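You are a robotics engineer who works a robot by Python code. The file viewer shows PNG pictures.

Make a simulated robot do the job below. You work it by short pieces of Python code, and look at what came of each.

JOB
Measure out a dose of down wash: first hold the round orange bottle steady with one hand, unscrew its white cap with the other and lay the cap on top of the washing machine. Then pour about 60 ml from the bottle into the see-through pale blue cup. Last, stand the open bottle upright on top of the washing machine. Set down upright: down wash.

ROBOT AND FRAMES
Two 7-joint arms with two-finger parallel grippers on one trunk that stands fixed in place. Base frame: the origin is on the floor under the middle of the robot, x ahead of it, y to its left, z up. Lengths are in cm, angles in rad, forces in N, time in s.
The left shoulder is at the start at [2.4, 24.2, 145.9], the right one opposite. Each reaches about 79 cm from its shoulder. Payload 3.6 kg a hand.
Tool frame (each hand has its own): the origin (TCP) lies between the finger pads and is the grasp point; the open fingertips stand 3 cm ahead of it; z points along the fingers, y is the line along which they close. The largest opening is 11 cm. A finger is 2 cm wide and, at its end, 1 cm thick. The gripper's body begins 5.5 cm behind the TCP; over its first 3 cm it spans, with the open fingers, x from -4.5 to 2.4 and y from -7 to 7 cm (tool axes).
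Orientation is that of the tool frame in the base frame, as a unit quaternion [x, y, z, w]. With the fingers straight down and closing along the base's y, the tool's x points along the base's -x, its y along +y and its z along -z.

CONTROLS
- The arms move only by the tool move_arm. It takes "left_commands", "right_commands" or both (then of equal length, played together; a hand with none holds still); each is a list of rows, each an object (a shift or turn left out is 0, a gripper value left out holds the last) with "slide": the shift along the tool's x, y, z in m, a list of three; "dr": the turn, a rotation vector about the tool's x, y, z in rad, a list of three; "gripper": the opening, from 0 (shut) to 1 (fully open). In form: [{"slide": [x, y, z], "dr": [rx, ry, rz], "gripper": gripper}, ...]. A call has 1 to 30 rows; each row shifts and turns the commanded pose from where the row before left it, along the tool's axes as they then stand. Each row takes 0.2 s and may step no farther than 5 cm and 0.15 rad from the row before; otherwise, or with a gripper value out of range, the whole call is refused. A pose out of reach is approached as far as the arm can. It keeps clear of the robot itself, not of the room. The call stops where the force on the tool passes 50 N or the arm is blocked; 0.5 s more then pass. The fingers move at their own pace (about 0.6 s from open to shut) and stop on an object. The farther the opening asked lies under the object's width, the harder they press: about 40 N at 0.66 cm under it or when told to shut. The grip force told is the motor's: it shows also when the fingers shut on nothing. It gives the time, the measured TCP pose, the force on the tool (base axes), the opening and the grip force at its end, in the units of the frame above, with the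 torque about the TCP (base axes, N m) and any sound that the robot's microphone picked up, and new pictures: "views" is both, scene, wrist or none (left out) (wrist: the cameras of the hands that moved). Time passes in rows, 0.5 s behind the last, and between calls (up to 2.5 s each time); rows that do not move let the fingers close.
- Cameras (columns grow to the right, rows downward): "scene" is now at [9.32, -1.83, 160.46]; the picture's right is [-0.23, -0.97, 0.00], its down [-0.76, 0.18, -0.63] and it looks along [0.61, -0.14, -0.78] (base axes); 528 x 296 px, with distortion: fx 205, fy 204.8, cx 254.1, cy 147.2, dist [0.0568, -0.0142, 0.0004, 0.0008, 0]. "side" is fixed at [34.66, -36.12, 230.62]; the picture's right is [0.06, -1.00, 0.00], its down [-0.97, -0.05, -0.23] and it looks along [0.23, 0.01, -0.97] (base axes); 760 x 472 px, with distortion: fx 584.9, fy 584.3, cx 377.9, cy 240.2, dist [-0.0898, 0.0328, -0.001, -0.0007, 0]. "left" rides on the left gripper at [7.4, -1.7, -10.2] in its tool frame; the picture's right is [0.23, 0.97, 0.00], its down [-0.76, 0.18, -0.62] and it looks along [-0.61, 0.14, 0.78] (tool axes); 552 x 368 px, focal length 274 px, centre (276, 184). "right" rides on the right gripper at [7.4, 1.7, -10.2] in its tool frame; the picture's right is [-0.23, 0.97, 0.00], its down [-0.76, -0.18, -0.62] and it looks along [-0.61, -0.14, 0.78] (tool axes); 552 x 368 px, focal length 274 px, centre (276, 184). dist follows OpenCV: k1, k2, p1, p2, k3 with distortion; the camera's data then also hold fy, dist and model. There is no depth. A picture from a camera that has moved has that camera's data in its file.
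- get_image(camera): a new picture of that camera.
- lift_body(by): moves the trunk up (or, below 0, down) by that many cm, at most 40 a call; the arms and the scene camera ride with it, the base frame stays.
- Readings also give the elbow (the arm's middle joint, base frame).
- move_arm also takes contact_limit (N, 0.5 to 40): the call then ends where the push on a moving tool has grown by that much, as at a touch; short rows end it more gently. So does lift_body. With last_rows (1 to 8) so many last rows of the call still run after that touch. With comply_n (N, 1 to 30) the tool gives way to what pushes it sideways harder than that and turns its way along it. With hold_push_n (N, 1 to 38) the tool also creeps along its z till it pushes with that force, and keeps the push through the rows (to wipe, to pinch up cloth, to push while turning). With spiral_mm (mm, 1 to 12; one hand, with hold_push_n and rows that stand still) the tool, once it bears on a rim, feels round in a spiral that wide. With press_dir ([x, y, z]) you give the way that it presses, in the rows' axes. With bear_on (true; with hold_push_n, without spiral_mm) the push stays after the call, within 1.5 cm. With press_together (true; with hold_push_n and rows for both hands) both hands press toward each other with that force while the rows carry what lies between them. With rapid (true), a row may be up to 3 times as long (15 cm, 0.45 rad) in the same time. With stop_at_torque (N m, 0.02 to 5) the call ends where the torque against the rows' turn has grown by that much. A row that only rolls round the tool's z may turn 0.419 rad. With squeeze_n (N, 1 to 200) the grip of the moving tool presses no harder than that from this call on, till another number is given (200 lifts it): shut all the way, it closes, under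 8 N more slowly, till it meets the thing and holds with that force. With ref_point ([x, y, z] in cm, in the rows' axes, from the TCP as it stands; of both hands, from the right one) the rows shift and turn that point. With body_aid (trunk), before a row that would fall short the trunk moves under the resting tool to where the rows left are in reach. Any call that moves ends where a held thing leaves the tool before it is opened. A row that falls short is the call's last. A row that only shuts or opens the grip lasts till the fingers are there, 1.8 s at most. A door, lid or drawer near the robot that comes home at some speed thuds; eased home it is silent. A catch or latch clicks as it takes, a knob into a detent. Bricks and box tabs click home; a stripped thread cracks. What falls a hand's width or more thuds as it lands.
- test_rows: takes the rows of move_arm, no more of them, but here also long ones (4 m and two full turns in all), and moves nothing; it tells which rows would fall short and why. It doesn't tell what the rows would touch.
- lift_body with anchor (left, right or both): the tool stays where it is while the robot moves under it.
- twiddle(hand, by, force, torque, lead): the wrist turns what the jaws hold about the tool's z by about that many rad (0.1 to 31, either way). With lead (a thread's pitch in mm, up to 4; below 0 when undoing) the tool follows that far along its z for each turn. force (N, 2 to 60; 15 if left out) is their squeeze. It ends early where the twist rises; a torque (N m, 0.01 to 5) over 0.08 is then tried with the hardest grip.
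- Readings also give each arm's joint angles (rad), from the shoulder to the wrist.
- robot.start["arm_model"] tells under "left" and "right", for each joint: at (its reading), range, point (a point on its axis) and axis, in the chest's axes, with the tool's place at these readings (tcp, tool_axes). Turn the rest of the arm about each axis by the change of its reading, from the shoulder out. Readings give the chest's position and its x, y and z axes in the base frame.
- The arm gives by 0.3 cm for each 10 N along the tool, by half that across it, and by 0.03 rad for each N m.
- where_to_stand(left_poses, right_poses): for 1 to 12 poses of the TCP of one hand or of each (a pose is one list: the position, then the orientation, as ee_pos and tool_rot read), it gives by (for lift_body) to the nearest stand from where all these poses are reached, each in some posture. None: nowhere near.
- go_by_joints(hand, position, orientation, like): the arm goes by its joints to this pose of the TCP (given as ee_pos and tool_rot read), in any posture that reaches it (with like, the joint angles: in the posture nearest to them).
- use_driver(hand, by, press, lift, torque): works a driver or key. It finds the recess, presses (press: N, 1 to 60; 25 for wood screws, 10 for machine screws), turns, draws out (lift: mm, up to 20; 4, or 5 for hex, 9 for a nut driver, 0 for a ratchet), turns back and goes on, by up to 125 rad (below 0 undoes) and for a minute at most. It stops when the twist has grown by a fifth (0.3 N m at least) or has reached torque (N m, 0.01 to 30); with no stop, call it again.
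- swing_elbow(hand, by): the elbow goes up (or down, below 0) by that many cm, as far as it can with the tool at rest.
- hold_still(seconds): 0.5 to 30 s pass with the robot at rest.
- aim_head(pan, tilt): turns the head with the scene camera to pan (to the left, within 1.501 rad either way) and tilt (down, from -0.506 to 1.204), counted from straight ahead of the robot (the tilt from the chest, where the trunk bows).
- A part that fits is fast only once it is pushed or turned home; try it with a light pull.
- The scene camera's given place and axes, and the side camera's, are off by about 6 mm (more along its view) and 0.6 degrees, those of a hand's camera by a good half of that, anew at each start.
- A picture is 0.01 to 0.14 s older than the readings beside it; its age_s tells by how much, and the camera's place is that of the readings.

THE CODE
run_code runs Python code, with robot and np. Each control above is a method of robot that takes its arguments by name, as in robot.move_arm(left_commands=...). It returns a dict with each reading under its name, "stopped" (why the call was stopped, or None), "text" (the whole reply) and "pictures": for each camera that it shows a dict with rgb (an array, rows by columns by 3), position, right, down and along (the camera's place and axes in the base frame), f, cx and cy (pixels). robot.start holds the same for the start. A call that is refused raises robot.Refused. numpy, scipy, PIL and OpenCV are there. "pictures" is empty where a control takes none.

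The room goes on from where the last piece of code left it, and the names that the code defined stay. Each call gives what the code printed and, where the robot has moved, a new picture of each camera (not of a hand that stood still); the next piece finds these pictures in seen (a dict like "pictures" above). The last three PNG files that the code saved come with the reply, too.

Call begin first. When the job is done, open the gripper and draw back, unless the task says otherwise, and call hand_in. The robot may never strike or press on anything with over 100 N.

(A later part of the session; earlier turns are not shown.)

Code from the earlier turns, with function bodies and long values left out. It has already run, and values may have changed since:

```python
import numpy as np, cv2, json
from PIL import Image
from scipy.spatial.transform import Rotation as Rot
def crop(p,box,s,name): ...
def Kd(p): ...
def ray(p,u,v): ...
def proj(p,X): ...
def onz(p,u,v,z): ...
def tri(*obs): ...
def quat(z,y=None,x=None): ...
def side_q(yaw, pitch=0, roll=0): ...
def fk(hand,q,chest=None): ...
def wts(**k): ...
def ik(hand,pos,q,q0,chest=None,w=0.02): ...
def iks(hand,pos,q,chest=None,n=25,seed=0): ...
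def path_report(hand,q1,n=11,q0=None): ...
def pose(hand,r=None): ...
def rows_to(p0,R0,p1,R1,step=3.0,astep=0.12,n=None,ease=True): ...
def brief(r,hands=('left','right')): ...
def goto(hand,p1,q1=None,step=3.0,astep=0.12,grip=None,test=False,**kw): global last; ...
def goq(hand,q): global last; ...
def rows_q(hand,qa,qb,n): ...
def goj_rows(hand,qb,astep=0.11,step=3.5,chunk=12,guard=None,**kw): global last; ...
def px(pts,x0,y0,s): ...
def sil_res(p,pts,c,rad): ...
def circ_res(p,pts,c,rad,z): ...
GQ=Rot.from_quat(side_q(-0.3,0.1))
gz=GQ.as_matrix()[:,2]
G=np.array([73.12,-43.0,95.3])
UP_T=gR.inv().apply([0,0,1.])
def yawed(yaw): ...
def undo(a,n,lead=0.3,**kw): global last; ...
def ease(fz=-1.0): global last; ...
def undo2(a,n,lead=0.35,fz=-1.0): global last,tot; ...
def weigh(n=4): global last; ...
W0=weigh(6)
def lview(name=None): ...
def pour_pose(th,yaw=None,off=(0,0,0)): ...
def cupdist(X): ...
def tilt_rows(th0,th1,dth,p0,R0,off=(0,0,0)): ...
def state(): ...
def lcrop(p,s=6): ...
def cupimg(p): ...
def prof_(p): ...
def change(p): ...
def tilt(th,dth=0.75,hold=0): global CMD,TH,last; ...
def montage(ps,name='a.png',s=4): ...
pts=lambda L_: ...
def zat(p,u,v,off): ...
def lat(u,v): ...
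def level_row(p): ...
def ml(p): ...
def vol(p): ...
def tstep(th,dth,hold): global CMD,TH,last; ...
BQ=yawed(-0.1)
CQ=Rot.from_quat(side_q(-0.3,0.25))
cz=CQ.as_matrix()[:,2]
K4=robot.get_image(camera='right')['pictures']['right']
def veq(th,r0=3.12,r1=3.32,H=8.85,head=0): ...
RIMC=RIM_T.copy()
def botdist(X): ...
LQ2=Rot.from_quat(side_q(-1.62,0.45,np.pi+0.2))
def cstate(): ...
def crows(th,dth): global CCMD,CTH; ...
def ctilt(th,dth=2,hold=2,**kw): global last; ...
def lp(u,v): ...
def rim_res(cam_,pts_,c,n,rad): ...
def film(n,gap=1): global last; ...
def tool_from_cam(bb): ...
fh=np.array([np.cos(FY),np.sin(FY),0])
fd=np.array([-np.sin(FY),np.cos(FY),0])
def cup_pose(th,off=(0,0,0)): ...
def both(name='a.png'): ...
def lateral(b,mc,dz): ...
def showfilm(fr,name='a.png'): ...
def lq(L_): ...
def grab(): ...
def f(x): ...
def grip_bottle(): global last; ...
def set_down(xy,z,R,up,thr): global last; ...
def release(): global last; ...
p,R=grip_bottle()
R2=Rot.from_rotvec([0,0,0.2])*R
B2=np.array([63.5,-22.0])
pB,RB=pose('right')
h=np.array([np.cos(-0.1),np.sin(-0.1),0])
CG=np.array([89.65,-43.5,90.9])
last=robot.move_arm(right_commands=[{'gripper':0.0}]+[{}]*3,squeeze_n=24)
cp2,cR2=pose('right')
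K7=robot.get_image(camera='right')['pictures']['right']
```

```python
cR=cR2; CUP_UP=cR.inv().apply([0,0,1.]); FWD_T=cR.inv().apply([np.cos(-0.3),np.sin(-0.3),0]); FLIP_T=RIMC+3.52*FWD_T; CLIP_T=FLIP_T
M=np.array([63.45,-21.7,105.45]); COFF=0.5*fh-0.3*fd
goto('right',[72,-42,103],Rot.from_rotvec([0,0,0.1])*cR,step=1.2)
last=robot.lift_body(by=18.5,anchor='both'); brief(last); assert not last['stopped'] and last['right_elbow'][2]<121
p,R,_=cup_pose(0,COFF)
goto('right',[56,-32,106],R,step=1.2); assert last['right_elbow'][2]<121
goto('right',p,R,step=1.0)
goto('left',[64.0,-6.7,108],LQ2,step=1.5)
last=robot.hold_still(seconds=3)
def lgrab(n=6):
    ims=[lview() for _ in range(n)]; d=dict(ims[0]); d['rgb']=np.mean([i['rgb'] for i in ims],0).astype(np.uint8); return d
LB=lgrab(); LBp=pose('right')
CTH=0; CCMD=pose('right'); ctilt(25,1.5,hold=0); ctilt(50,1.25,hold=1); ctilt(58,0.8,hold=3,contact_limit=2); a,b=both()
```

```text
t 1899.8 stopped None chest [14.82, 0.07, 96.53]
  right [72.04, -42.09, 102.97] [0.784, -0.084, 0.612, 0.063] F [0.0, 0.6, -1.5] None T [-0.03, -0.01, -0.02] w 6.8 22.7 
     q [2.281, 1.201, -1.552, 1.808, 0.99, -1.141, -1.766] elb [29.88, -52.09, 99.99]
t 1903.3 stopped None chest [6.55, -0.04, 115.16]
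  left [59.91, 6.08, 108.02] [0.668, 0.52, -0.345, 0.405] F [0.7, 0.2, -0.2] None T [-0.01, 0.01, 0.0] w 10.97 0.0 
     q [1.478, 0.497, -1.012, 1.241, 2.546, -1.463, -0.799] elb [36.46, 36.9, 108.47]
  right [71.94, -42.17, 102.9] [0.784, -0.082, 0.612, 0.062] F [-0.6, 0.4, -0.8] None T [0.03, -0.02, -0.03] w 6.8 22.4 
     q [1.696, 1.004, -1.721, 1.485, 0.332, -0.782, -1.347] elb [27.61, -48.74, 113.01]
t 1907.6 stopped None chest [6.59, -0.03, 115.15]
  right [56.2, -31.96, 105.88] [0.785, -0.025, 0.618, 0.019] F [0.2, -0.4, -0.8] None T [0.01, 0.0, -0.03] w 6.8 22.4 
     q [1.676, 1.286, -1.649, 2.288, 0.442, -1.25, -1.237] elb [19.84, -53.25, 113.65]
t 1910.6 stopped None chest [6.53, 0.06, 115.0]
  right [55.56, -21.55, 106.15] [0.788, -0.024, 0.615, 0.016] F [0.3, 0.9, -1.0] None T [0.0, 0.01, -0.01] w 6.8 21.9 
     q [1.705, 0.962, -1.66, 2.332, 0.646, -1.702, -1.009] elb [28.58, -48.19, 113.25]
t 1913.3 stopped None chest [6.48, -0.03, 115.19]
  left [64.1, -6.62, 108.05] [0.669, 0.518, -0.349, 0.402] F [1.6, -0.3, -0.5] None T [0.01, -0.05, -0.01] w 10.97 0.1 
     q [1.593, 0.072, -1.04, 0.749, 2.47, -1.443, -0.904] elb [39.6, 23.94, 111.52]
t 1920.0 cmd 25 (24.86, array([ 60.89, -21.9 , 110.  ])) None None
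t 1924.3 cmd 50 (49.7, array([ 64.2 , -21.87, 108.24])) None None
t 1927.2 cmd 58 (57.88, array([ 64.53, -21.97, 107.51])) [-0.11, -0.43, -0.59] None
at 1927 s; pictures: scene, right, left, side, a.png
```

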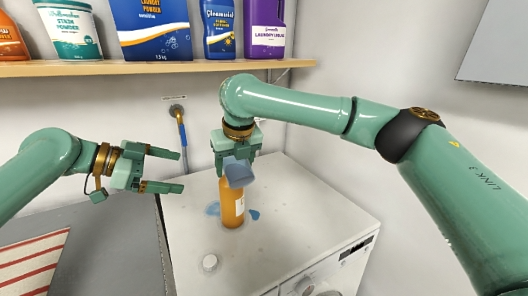

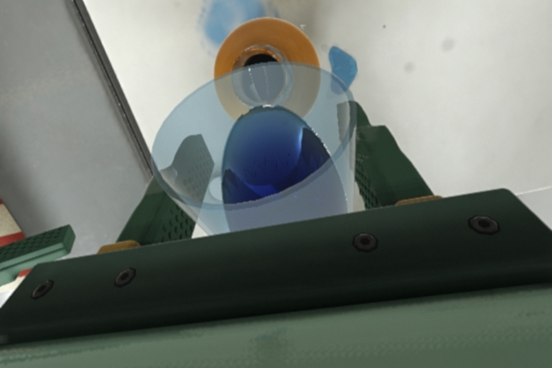

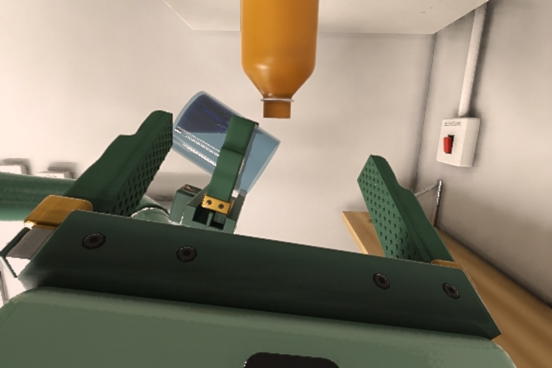

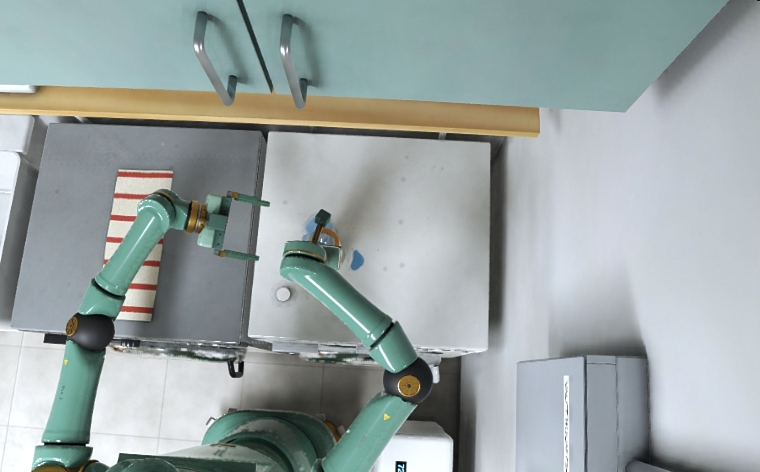

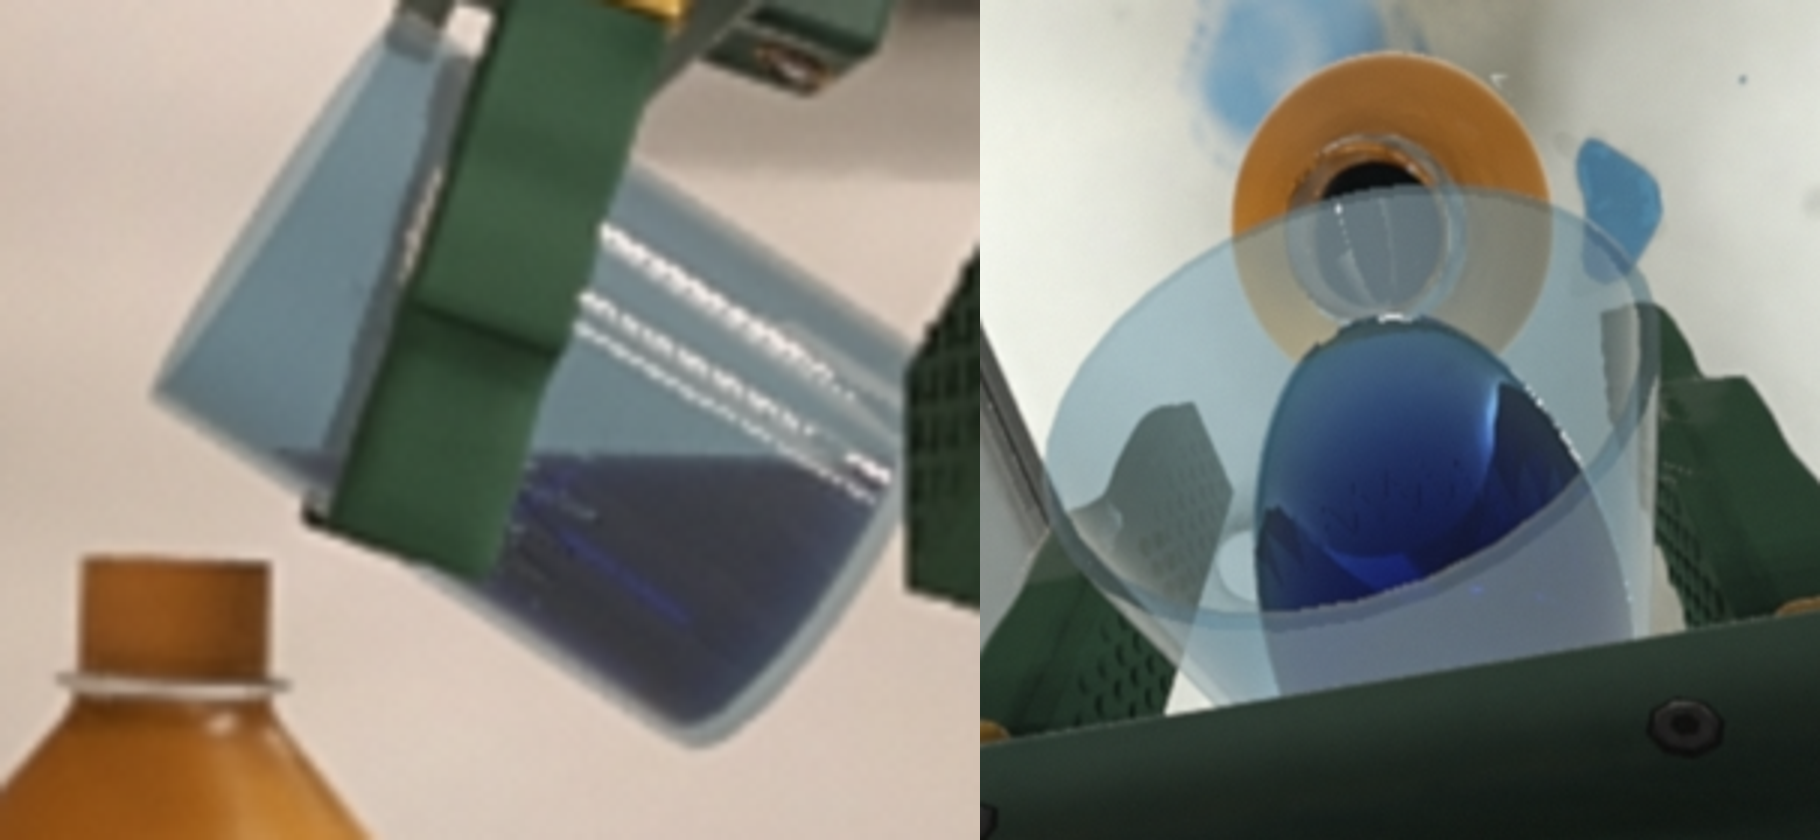

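```python
COFF=0.52*fh-0.42*fd+np.array([0,0,-0.55])
ctilt(62,0.8,hold=2,contact_limit=2); ctilt(66,0.6,hold=4,contact_limit=2); a,b=both()
```

```text
t 1928.8 cmd 62 (62.05, array([ 64.59, -22.08, 106.73])) [-0.05, -0.8, -1.09] None
t 1931.3 cmd 66 (65.86, array([ 64.54, -22.16, 106.44])) [-0.17, -0.11, -0.7] None
at 1932 s; pictures: scene, right, side, a.png
```

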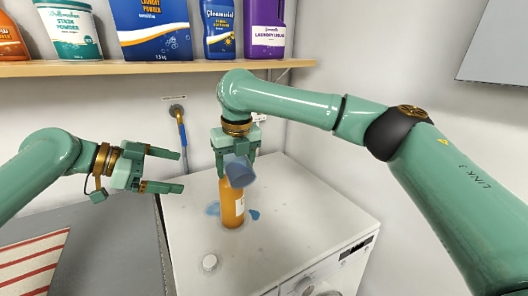

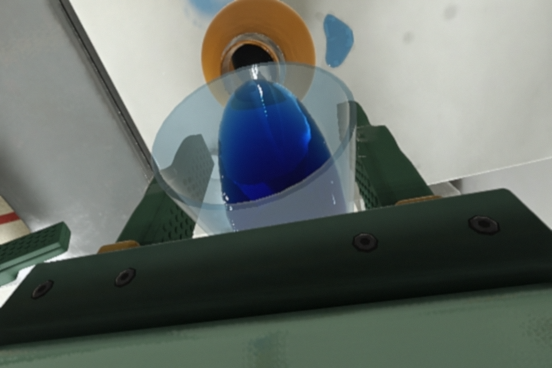

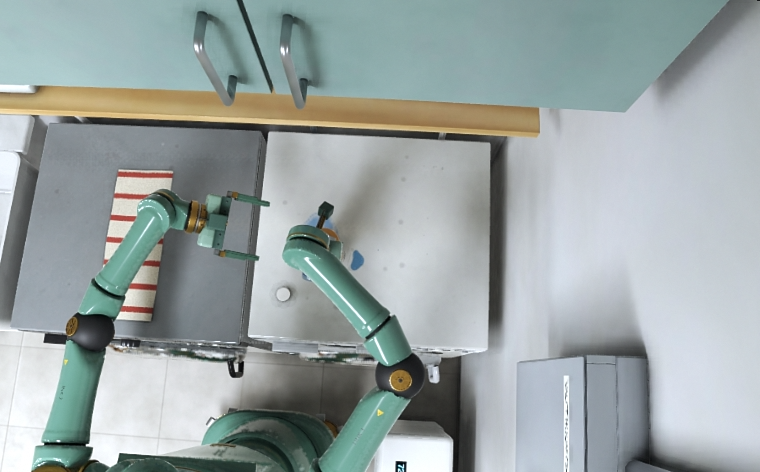

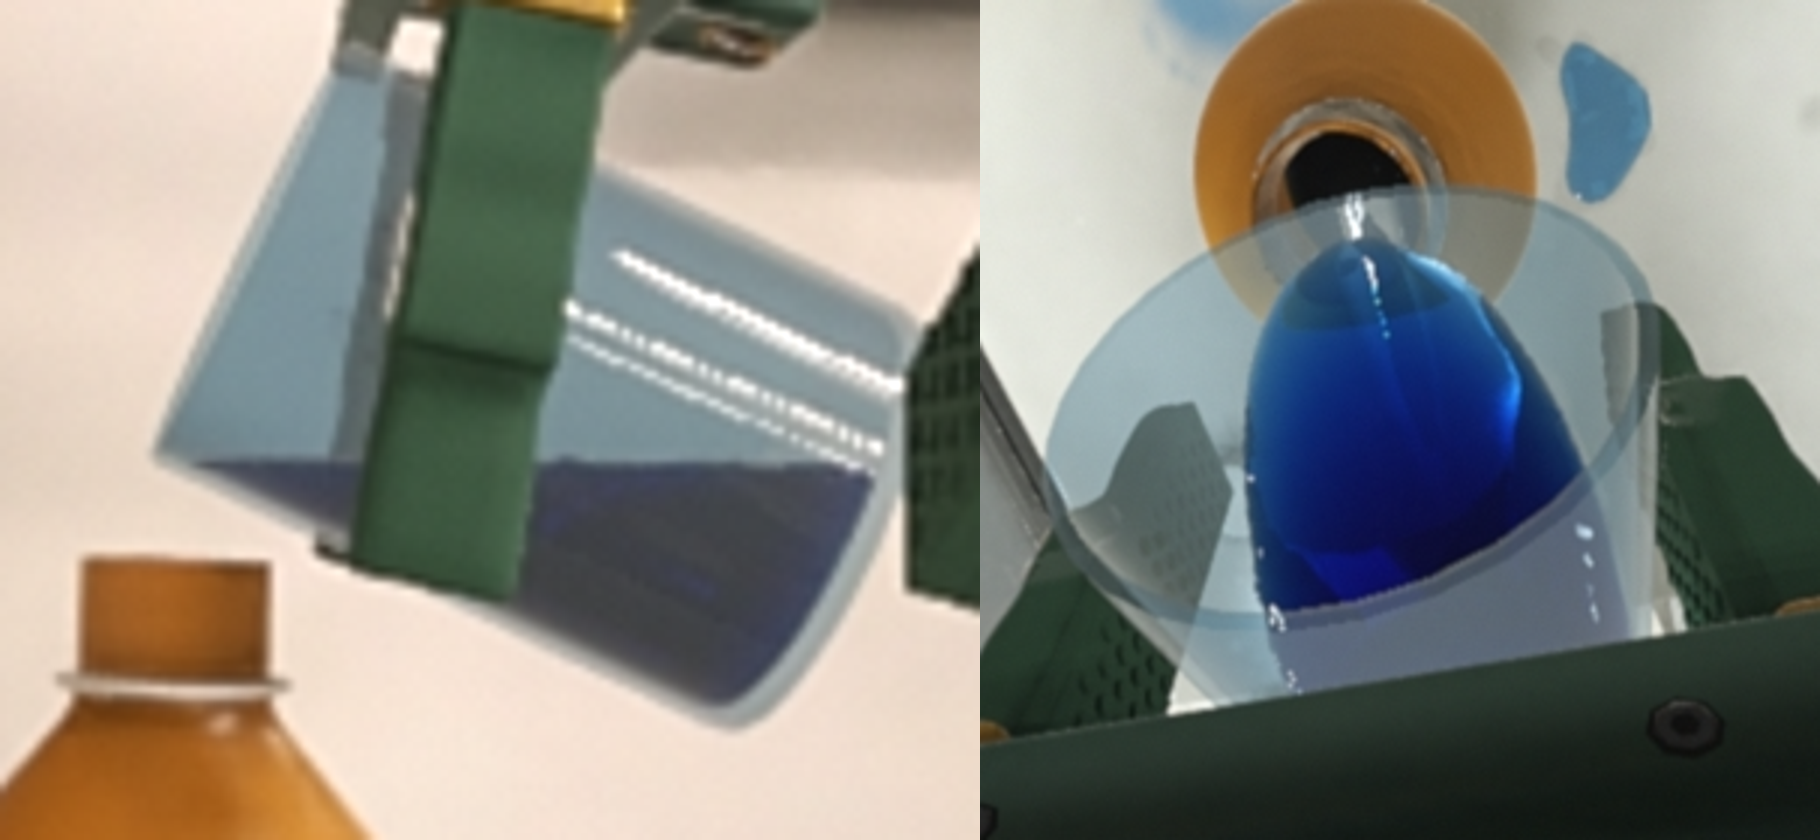

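```python
COFF=0.58*fh-0.4*fd+np.array([0,0,-0.72])
def showfilm(fr,name='a.png'):
    top=np.hstack([np.array(Image.fromarray(a['rgb'][::-1,::-1]).crop((253,222,303,272)).resize((300,300),Image.BICUBIC)) for a,b in fr])
    bot=np.hstack([np.array(Image.fromarray(b['rgb']).crop((200,0,325,125)).resize((300,300),Image.BICUBIC)) for a,b in fr])
    Image.fromarray(np.vstack([top,bot])).save(name)
ctilt(68,0.5,hold=3); fr=[]
for th in [68.7,69.2,69.6,70.0,70.35,70.7]:
    ctilt(th,0.25,hold=2); fr+=film(2,1)
last=robot.hold_still(seconds=5)
ctilt(65,1.5,hold=3); COFF=0.58*fh-0.4*fd+np.array([0,0,-0.1]); ctilt(55,1.5,hold=5)
showfilm(fr[:6],'a.png'); showfilm(fr[6:],'b.png')
C5=weigh(5); print('cup N',C5,'removed g',(0.97-C5)/9.81*1000)
```

```text
t 1935.2 cmd 68 (67.81, array([ 64.65, -22.19, 106.32])) [0.39, -0.26, -1.25] None
t 1936.4 cmd 68.7 (68.5, array([ 64.66, -22.13, 106.32])) [-0.27, -0.09, -0.97] None
t 1938.8 cmd 69.2 (69.08, array([ 64.64, -22.13, 106.28])) [0.29, 0.2, -0.65] None
t 1941.2 cmd 69.6 (69.43, array([ 64.55, -22.2 , 106.13])) [-0.52, -0.23, -0.89] None
t 1943.8 cmd 70.0 (69.65, array([ 64.51, -22.22, 106.11])) [0.14, -0.05, -1.1] None
t 1946.2 cmd 70.35 (70.11, array([ 64.51, -22.3 , 106.35])) [-0.09, 0.3, -0.6] None
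t 1948.6 cmd 70.7 (70.58, array([ 64.51, -22.24, 106.31])) [0.39, 0.07, -0.65] None
t 1956.6 cmd 65 (64.94, array([ 64.56, -22.13, 106.49])) [0.19, 0.07, -1.33] None
t 1959.2 cmd 55 (54.87, array([ 64.48, -22.06, 107.6 ])) [0.03, -0.03, -0.9] None
Fz [-0.9  -0.89 -0.88 -0.83 -0.95] mean [ 0.012 -0.022 -0.89 ]
cup N 0.89 removed g 8.154943934760444
at 2109 s; pictures: scene, right, side, a.png, b.png
```

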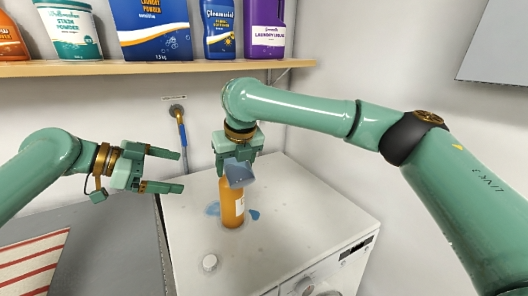

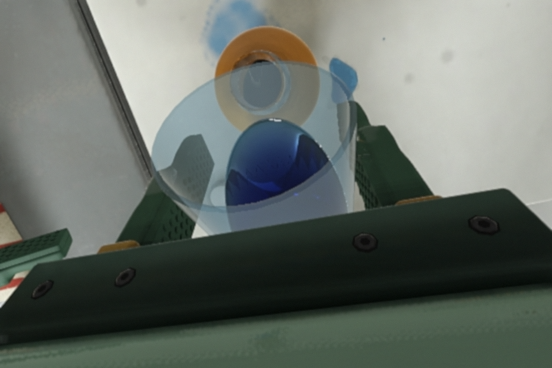

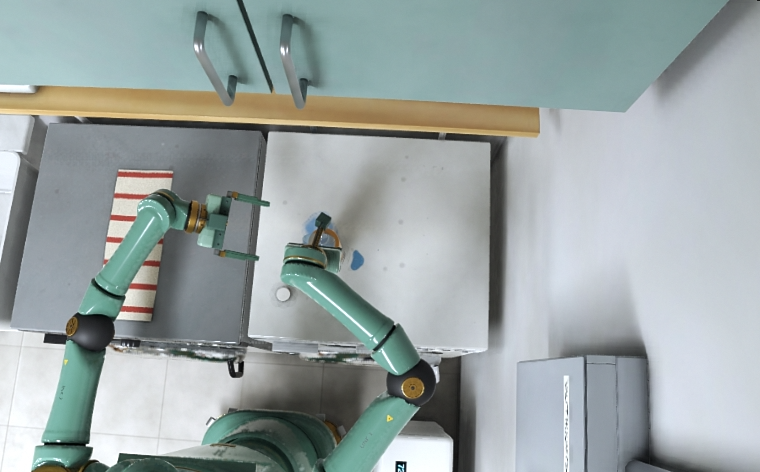

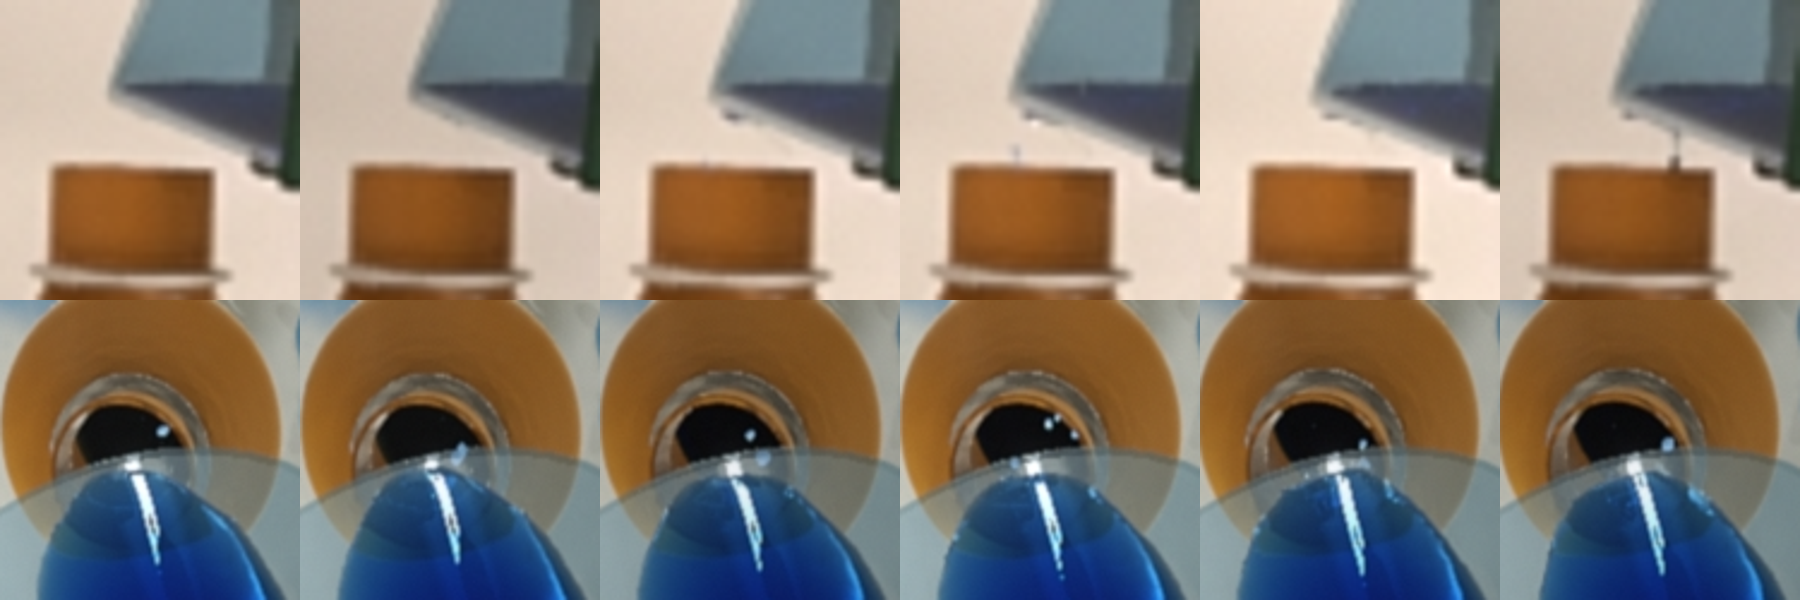

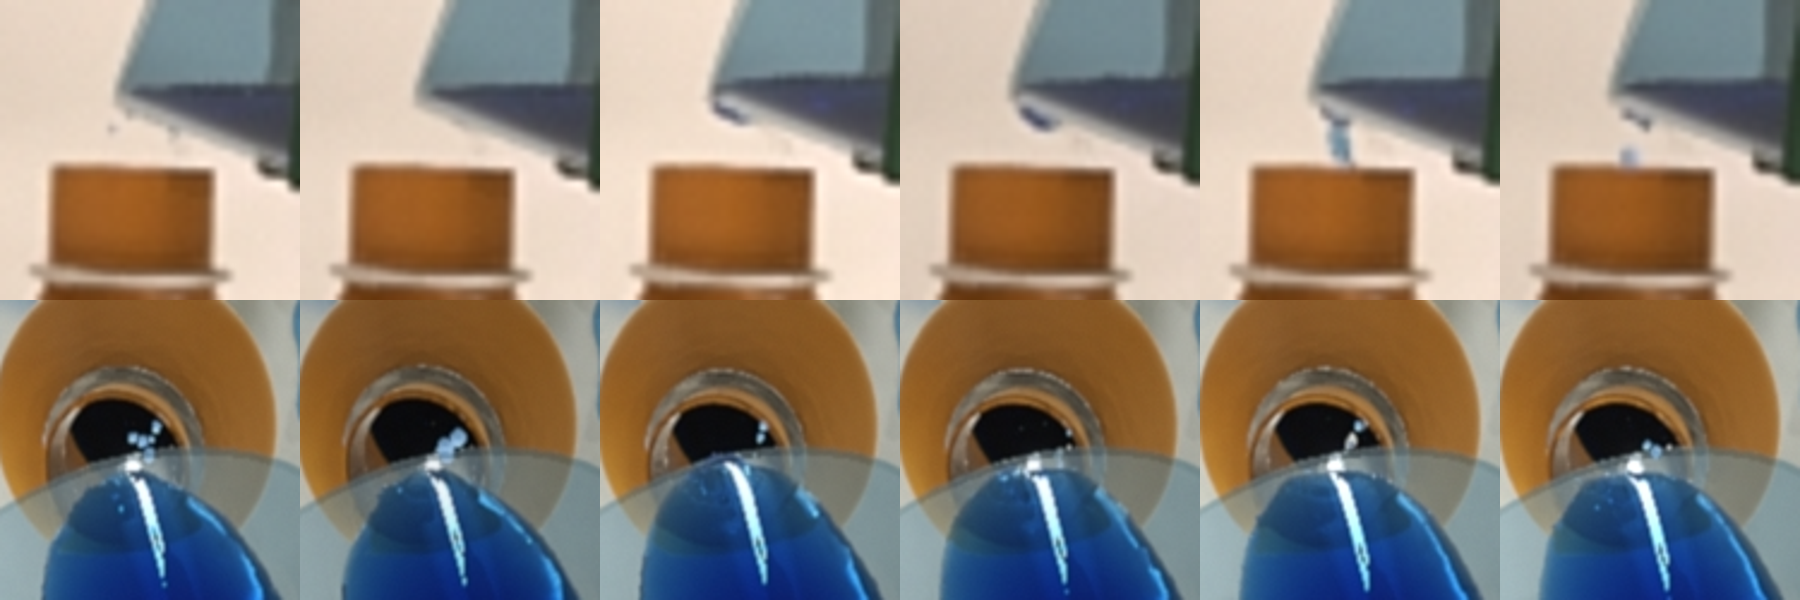

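```python
COFF=0.5*fh-0.3*fd
ctilt(30,1.5,hold=0); ctilt(0,1.5,hold=4); last=robot.hold_still(seconds=5)
LA=lgrab()
Image.fromarray(np.hstack([np.array(Image.fromarray(k['rgb'][::-1,::-1]).crop((305,240,405,315)).resize((900,675),Image.BICUBIC)) for k in (LB,LA)])).save('a.png')
for k in (LB,LA):
    g=k['rgb'][::-1,::-1][270:315,350:362,1].mean(1); thr=(np.median(g[16:26])+np.median(g[0:4]))/2
    idx=np.where(g<thr)[0]; i0,i1=idx[0],idx[-1]
    t0=i0-(thr-g[i0])/(g[i0-1]-g[i0]); t1=i1+(thr-g[i1])/(g[i1+1]-g[i1]); print(t0,t1,t1-t0)
```

```text
t 2112.9 cmd 30 (29.92, array([ 61.38, -21.9 , 110.05])) None None
t 2117.8 cmd 0 (0.05, array([ 58.37, -21.59, 110.15])) [-0.11, -0.2, -0.64] None
4.292199488491049 30.203125 25.91092551150895
8.74826388888889 31.663846153846155 22.915582264957266
at 2123 s; pictures: scene, right, side, a.png
```

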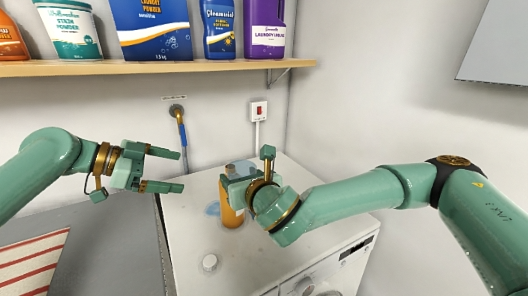

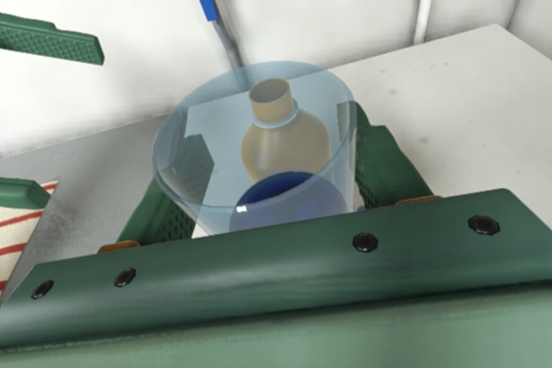

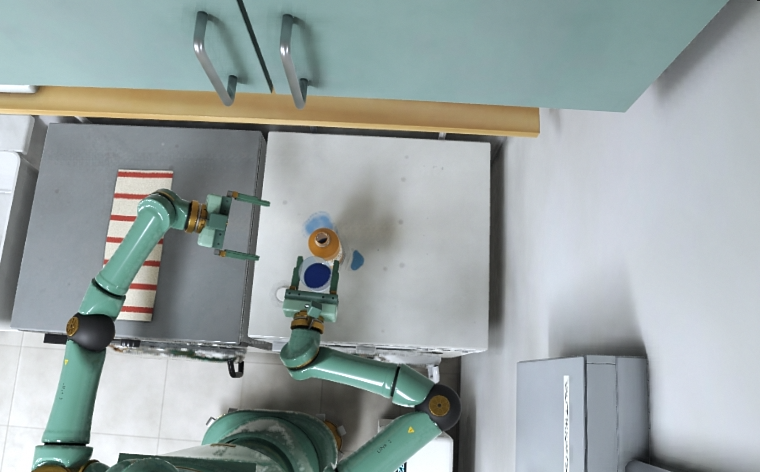

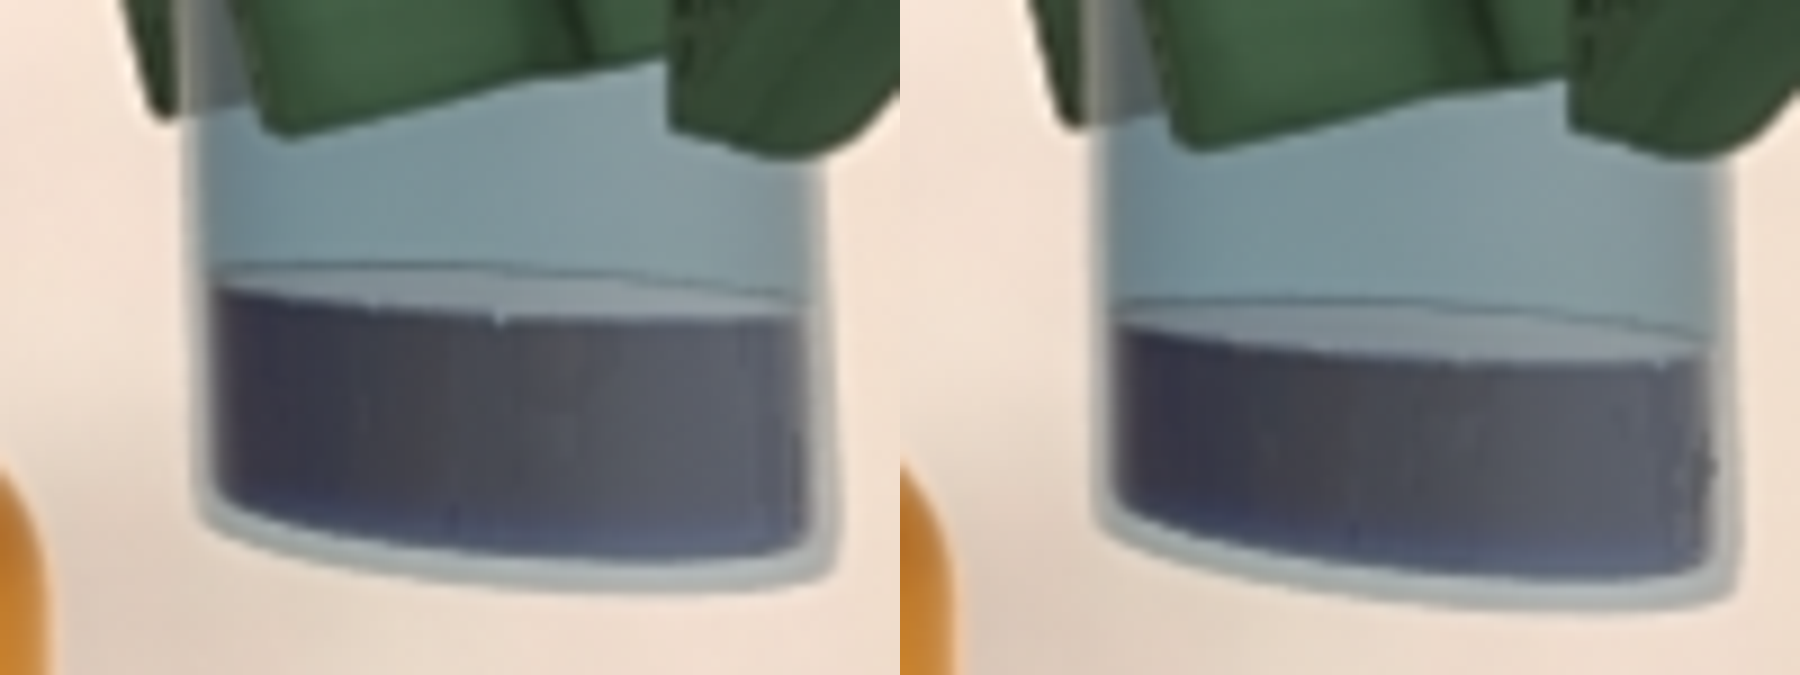

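```python
goto('left',[58,8,108],LQ2,step=2.0)
p,R=pose('right')
goto('right',[55.5,-33,106],R,step=1.0); assert last['right_elbow'][2]<121
goto('right',[72,-42,103],Rot.from_rotvec([0,0,0.1])*cR,step=1.2)
last=robot.lift_body(by=-18,anchor='both'); brief(last); assert not last['stopped']
goto('right',[84,-42.5,95.5],cR,step=1.2); assert last['right_elbow'][2]>93
ok=set_down([89.7,-43.6],cp2[2]+0.1,cR,CUP_UP,-0.1); print(ok)
if ok:
    release(); p,R=pose('right'); goto('right',p-9*R.as_matrix()[:,2],cR,step=1.0)
```

```text
t 2125.4 stopped None chest [6.55, 0.02, 115.1]
  left [57.96, 7.86, 107.87] [0.669, 0.519, -0.347, 0.403] F [-0.7, 0.2, 0.1] None T [0.0, 0.03, 0.0] w 10.97 0.0 
     q [1.436, 0.583, -0.981, 1.361, 2.548, -1.459, -0.766] elb [34.85, 39.05, 107.8]
t 2128.8 stopped None chest [6.56, -0.1, 115.03]
  right [55.72, -33.15, 105.85] [0.787, -0.024, 0.616, 0.017] F [0.1, -0.4, -0.4] None T [0.01, 0.0, -0.04] w 6.79 21.8 
     q [1.735, 1.339, -1.712, 2.293, 0.424, -1.182, -1.255] elb [18.28, -53.91, 114.19]
t 2132.9 stopped None chest [6.58, -0.11, 115.0]
  right [71.9, -41.91, 103.07] [0.783, -0.082, 0.614, 0.062] F [0.9, -0.2, -1.6] None T [-0.02, -0.03, -0.02] w 6.79 21.8 
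     q [1.709, 1.011, -1.73, 1.503, 0.335, -0.798, -1.339] elb [27.83, -49.52, 113.42]
t 2136.3 stopped None chest [14.39, -0.1, 97.03]
  left [57.97, 7.98, 107.9] [0.669, 0.519, -0.347, 0.403] F [-0.3, -0.5, -0.2] None T [-0.02, 0.04, 0.02] w 10.97 0.1 
     q [2.007, 0.653, -0.932, 1.552, 2.691, -1.536, -0.323] elb [42.38, 41.41, 98.8]
  right [71.88, -41.84, 103.22] [0.783, -0.082, 0.614, 0.062] F [-0.4, 0.6, -1.0] None T [0.01, 0.0, 0.01] w 6.79 22.0 
     q [2.295, 1.204, -1.59, 1.813, 0.97, -1.119, -1.752] elb [29.44, -52.04, 100.31]
t 2139.5 stopped None chest [14.44, -0.1, 97.02]
  right [84.06, -42.51, 95.46] [0.779, -0.121, 0.608, 0.095] F [0.1, 0.3, -0.9] None T [0.01, 0.0, -0.01] w 6.79 22.0 
     q [2.08, 0.855, -1.609, 1.264, 0.7, -0.899, -1.676] elb [38.7, -45.94, 98.39]
t 2142.2 stopped None chest [14.54, -0.04, 97.02]
  right [89.63, -43.69, 91.62] [0.779, -0.121, 0.609, 0.095] F [-0.9, 0.1, -1.0] None T [0.03, -0.06, -0.01] w 6.79 21.2 
     q [2.009, 0.634, -1.635, 0.813, 0.663, -0.614, -1.806] elb [43.02, -40.24, 96.67]
t 2144.9 stopped stopped in row 10 (right hand): the force on the tool changed by as much as was asked; the commanded pose now lies on the row's line, as far along as the tool got chest [14.52, -0.04, 97.02]
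  right [89.46, -43.54, 90.83] [0.779, -0.123, 0.608, 0.092] F [-0.2, -0.7, 0.1] None T [0.0, 0.09, 0.0] w 6.79 21.9 
     q [1.991, 0.635, -1.627, 0.819, 0.637, -0.611, -1.777] elb [43.2, -40.09, 96.16]
[89.46, -43.54, 90.83] [-0.01, -0.34, 0.91]
True
t 2147.6 stopped None chest [14.53, -0.03, 97.02]
  right [89.57, -43.53, 90.91] [0.778, -0.122, 0.609, 0.094] F [0.7, -0.6, 0.1] [-0.1, 0.1, 0.15] T [-0.02, -0.01, 0.01] w 10.99 0.1 
     q [1.991, 0.634, -1.627, 0.815, 0.632, -0.607, -1.778] elb [43.2, -40.09, 96.16]
t 2150.5 stopped None chest [14.51, -0.04, 97.02]
  right [81.29, -40.8, 93.04] [0.777, -0.121, 0.61, 0.093] F [0.5, -0.2, 0.1] None T [-0.01, -0.03, 0.0] w 10.99 0.1 
     q [1.998, 0.925, -1.552, 1.454, 0.625, -1.019, -1.548] elb [37.25, -47.16, 96.47]
at 2151 s; pictures: scene, right, left, side
```

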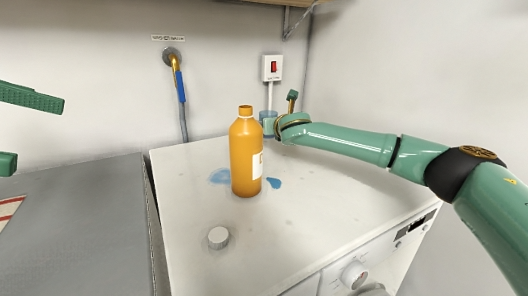

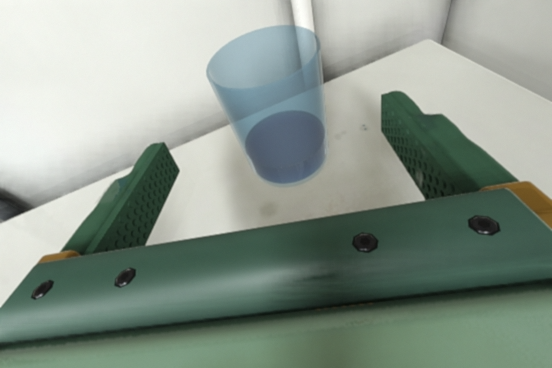

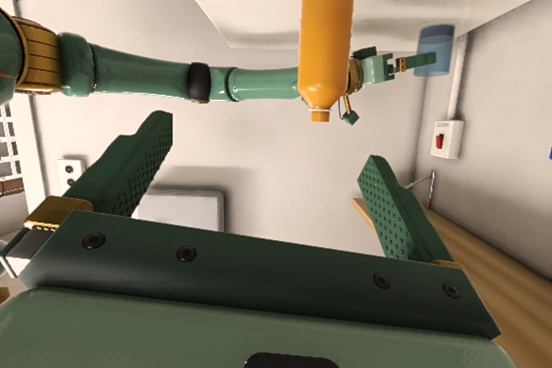

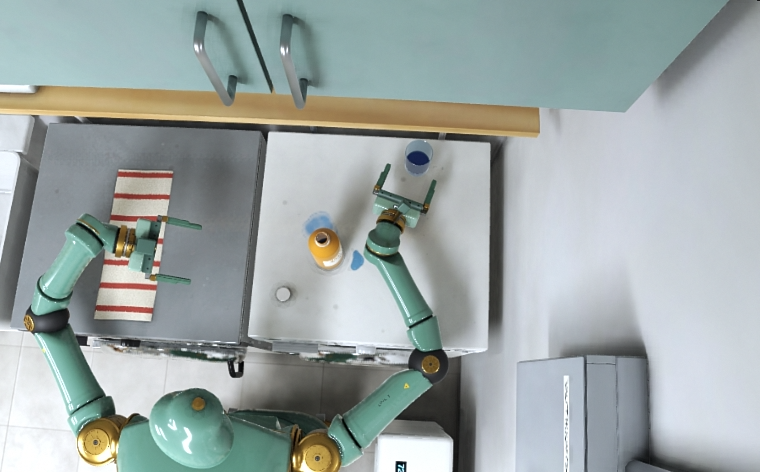

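```python
goto('right',[72,-40,104],CQ,step=2.0)
last=robot.lift_body(by=6.5,anchor='both'); brief(last,('right',))
goto('right',[62,-36,111],BQ,step=2.0)
goto('right',[59.5,-21.6,111],BQ,step=2.0)
goto('right',[60.3,-21.7,104],BQ,step=1.5,contact_limit=3)
if not last['stopped']: goto('right',[60.3,-21.7,95.6],BQ,step=1.5,contact_limit=3)
last=robot.hold_still(seconds=1)
```

```text
t 2153.0 stopped None chest [14.48, -0.01, 97.26]
  right [71.85, -40.0, 103.96] [0.78, -0.122, 0.607, 0.092] F [-0.2, -0.5, -0.6] None T [-0.01, 0.02, -0.02] w 10.99 0.1 
     q [2.204, 1.117, -1.464, 1.827, 0.981, -1.367, -1.607] elb [31.95, -51.05, 100.37]
t 2154.7 stopped None chest [11.3, -0.01, 103.7]
  right [71.98, -40.01, 103.79] [0.781, -0.122, 0.605, 0.092] F [0.0, -0.1, 0.5] None T [0.02, 0.03, 0.02] w 10.99 0.0 
     q [2.023, 1.079, -1.571, 1.759, 0.78, -1.229, -1.503] elb [30.31, -50.11, 105.3]
t 2157.3 stopped None chest [11.26, -0.01, 103.71]
  right [61.95, -36.06, 111.17] [0.74, -0.037, 0.671, 0.032] F [0.8, 0.4, 0.6] None T [0.02, 0.01, -0.01] w 10.99 0.0 
     q [2.11, 1.333, -1.457, 2.18, 0.834, -1.201, -1.581] elb [23.1, -53.68, 105.71]
t 2159.9 stopped None chest [11.21, -0.09, 103.89]
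  right [59.44, -21.76, 110.94] [0.74, -0.04, 0.67, 0.034] F [-0.3, 0.0, 0.0] None T [0.01, -0.04, 0.02] w 10.99 0.1 
     q [2.155, 0.927, -1.494, 2.316, 1.007, -1.852, -1.087] elb [33.22, -47.48, 108.99]
t 2163.1 stopped None chest [11.24, -0.09, 103.88]
  right [60.25, -21.59, 104.07] [0.74, -0.041, 0.67, 0.035] F [-0.6, 0.2, 1.2] None T [-0.01, 0.01, 0.0] w 10.99 0.0 
     q [1.993, 0.935, -1.58, 2.342, 0.775, -1.831, -1.007] elb [33.79, -47.49, 105.46]
t 2167.1 stopped None chest [11.29, -0.11, 103.56]
  right [60.32, -21.52, 95.52] [0.74, -0.038, 0.671, 0.033] F [0.0, 0.2, -0.3] None T [0.04, 0.0, 0.0] w 10.99 0.1 
     q [1.827, 0.934, -1.716, 2.332, 0.496, -1.808, -0.894] elb [34.03, -47.41, 101.42]
at 2168 s; pictures: scene, right, side
```

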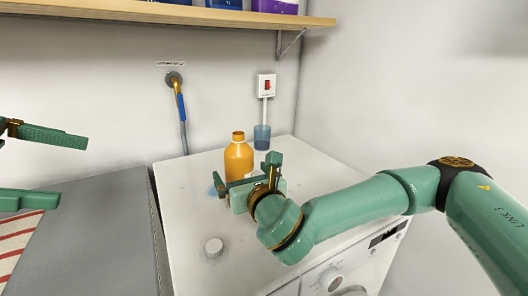

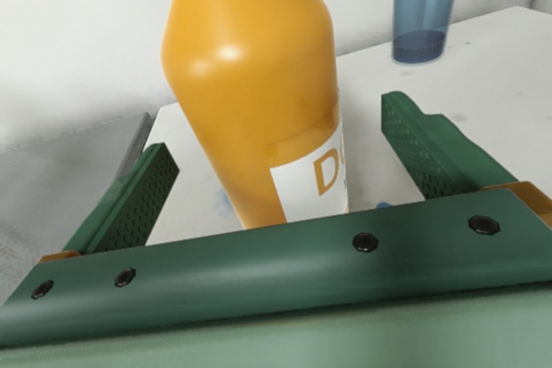

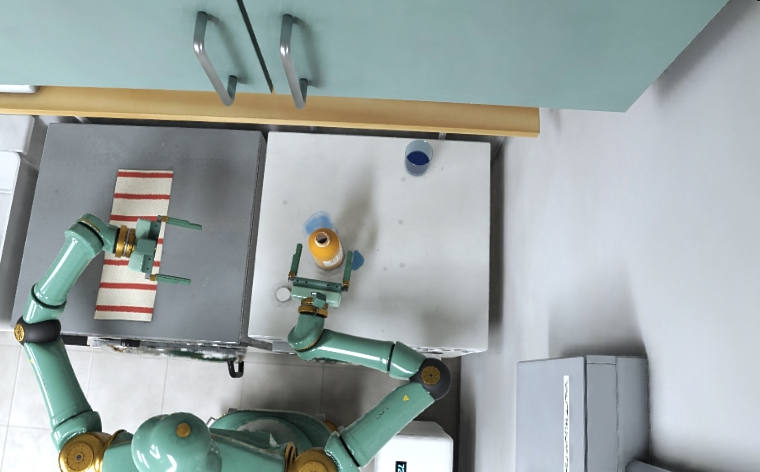

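```python
goto('right',[63.5,-22.0,95.3],BQ,step=0.8,contact_limit=3)
p,R=grip_bottle(); R2=Rot.from_rotvec([0,0,-0.2])*R
goto('right',p+[0,0,2.5],R,step=0.8)
W4=weigh(4); print('missing from bottle g',(W0-W4)/9.81*1000)
goto('right',[73.1,-43.0,p[2]+2.5],R2,step=1.3,astep=0.05)
ok=set_down([73.1,-43.0],p[2],R2,UP_T,-0.6); print(ok)
if ok:
    release(); p,R=pose('right'); h=np.array([np.cos(-0.3),np.sin(-0.3),0])
    goto('right',p-10*h+[0,0,1.5],R2,step=1.2)
    goto('right',[58,-37,106],R2,step=1.5)
    last=robot.hold_still(seconds=3)
```

```text
t 2170.2 stopped None chest [11.45, -0.0, 103.52]
  right [63.47, -22.2, 95.23] [0.74, -0.04, 0.67, 0.035] F [1.0, 0.8, -0.6] None T [0.02, 0.02, -0.02] w 10.99 0.1 
     q [1.868, 0.908, -1.751, 2.217, 0.461, -1.693, -0.918] elb [34.82, -46.82, 101.89]
t 2174.5 stopped None chest [11.46, -0.01, 103.52]
  right [63.46, -22.27, 95.28] [0.743, -0.04, 0.668, 0.035] F [0.7, -0.4, -0.5] [-0.19, -0.01, 0.16] T [-0.01, -0.05, -0.02] w 6.95 31.3 
     q [1.868, 0.906, -1.745, 2.215, 0.471, -1.695, -0.923] elb [34.82, -46.82, 101.89]
t 2176.2 stopped None chest [11.47, -0.0, 103.52]
  right [63.51, -22.11, 97.67] [0.743, -0.041, 0.667, 0.036] F [0.8, 0.1, -2.1] None T [0.01, 0.0, 0.01] w 6.95 31.2 
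     q [1.913, 0.913, -1.705, 2.229, 0.548, -1.698, -0.967] elb [34.84, -47.15, 102.82]
Fz [-2.38 -2.39 -2.35 -2.32] mean [ 0.007 -0.003 -2.36 ]
missing from bottle g 61.5018688413184
t 2301.0 stopped None chest [11.33, 0.04, 103.67]
  right [73.42, -43.11, 97.97] [0.733, -0.111, 0.664, 0.098] F [0.3, -0.3, -1.9] None T [0.0, -0.01, 0.0] w 6.95 30.7 
     q [1.957, 1.107, -1.761, 1.695, 0.309, -1.026, -1.203] elb [29.65, -50.8, 103.75]
t 2302.7 stopped None chest [11.33, 0.04, 103.67]
  right [72.91, -42.89, 95.89] [0.734, -0.115, 0.662, 0.101] F [-0.5, 0.7, -2.4] None T [0.01, -0.02, 0.0] w 6.95 30.8 
     q [1.908, 1.107, -1.759, 1.707, 0.264, -1.056, -1.145] elb [29.38, -50.78, 102.66]
t 2305.2 stopped stopped in row 10 (right hand): the force on the tool changed by as much as was asked; the commanded pose now lies on the row's line, as far along as the tool got chest [11.32, 0.05, 103.67]
  right [73.07, -43.01, 95.13] [0.736, -0.115, 0.659, 0.102] F [0.0, -0.1, 0.4] None T [0.04, -0.05, 0.04] w 6.95 31.6 
     q [1.897, 1.1, -1.761, 1.689, 0.257, -1.044, -1.145] elb [30.04, -50.51, 102.88]
[73.08, -43.01, 95.13] [-0.37, 0.31, -0.78]
[73.03, -43.06, 95.13] [0.05, 0.14, -0.9]
[72.93, -43.08, 95.29] [0.36, -0.53, 2.09]
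True
t 2312.0 stopped None chest [11.31, 0.05, 103.67]
  right [73.03, -43.11, 95.27] [0.737, -0.116, 0.658, 0.103] F [0.4, -0.4, -0.8] [-0.01, -0.03, -0.35] T [-0.01, -0.04, 0.05] w 11.02 0.1 
     q [1.895, 1.101, -1.758, 1.693, 0.258, -1.047, -1.145] elb [29.73, -50.97, 102.88]
t 2314.6 stopped None chest [11.31, 0.05, 103.67]
  right [63.41, -40.17, 96.63] [0.733, -0.114, 0.662, 0.104] F [0.1, 0.2, 0.9] None T [-0.06, 0.01, 0.01] w 11.02 0.1 
     q [1.871, 1.311, -1.705, 2.136, 0.347, -1.337, -1.105] elb [24.05, -53.53, 102.49]
t 2317.3 stopped None chest [11.51, -0.11, 103.42]
  right [57.97, -37.06, 106.09] [0.735, -0.11, 0.662, 0.1] F [-0.5, -0.2, 0.5] None T [-0.05, 0.0, 0.0] w 11.02 0.0 
     q [2.145, 1.365, -1.634, 2.372, 0.766, -1.583, -1.225] elb [22.34, -54.02, 104.99]
at 2320 s; pictures: scene, right, side
```

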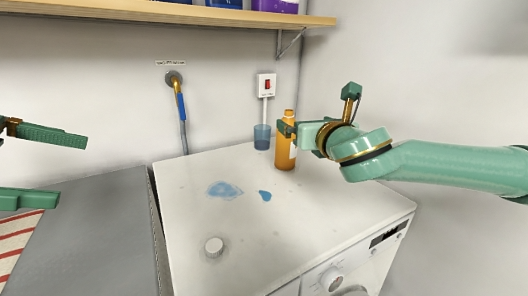

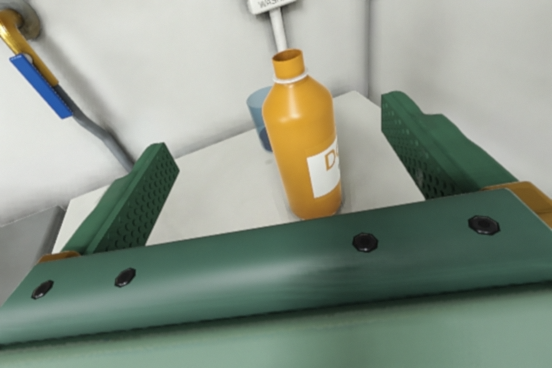

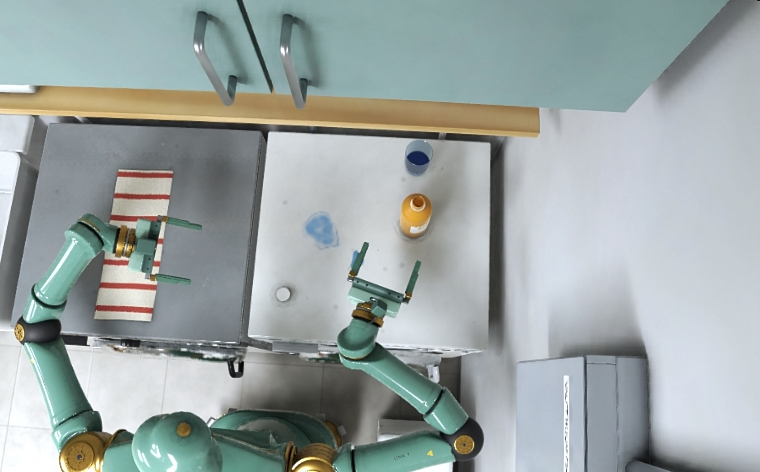

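```python
r=robot.aim_head(pan=-1.1,tilt=-0.25); crop(r['pictures']['scene'],(0,0,528,296),2,'a.png')
r=robot.aim_head(pan=-0.35,tilt=0.1); crop(r['pictures']['scene'],(0,0,528,296),2,'b.png')
crop(robot.get_image(camera='side')['pictures']['side'],(240,120,500,360),4,'c.png')
```

```text
at 2323 s; pictures: scene, side, a.png, b.png, c.png
```

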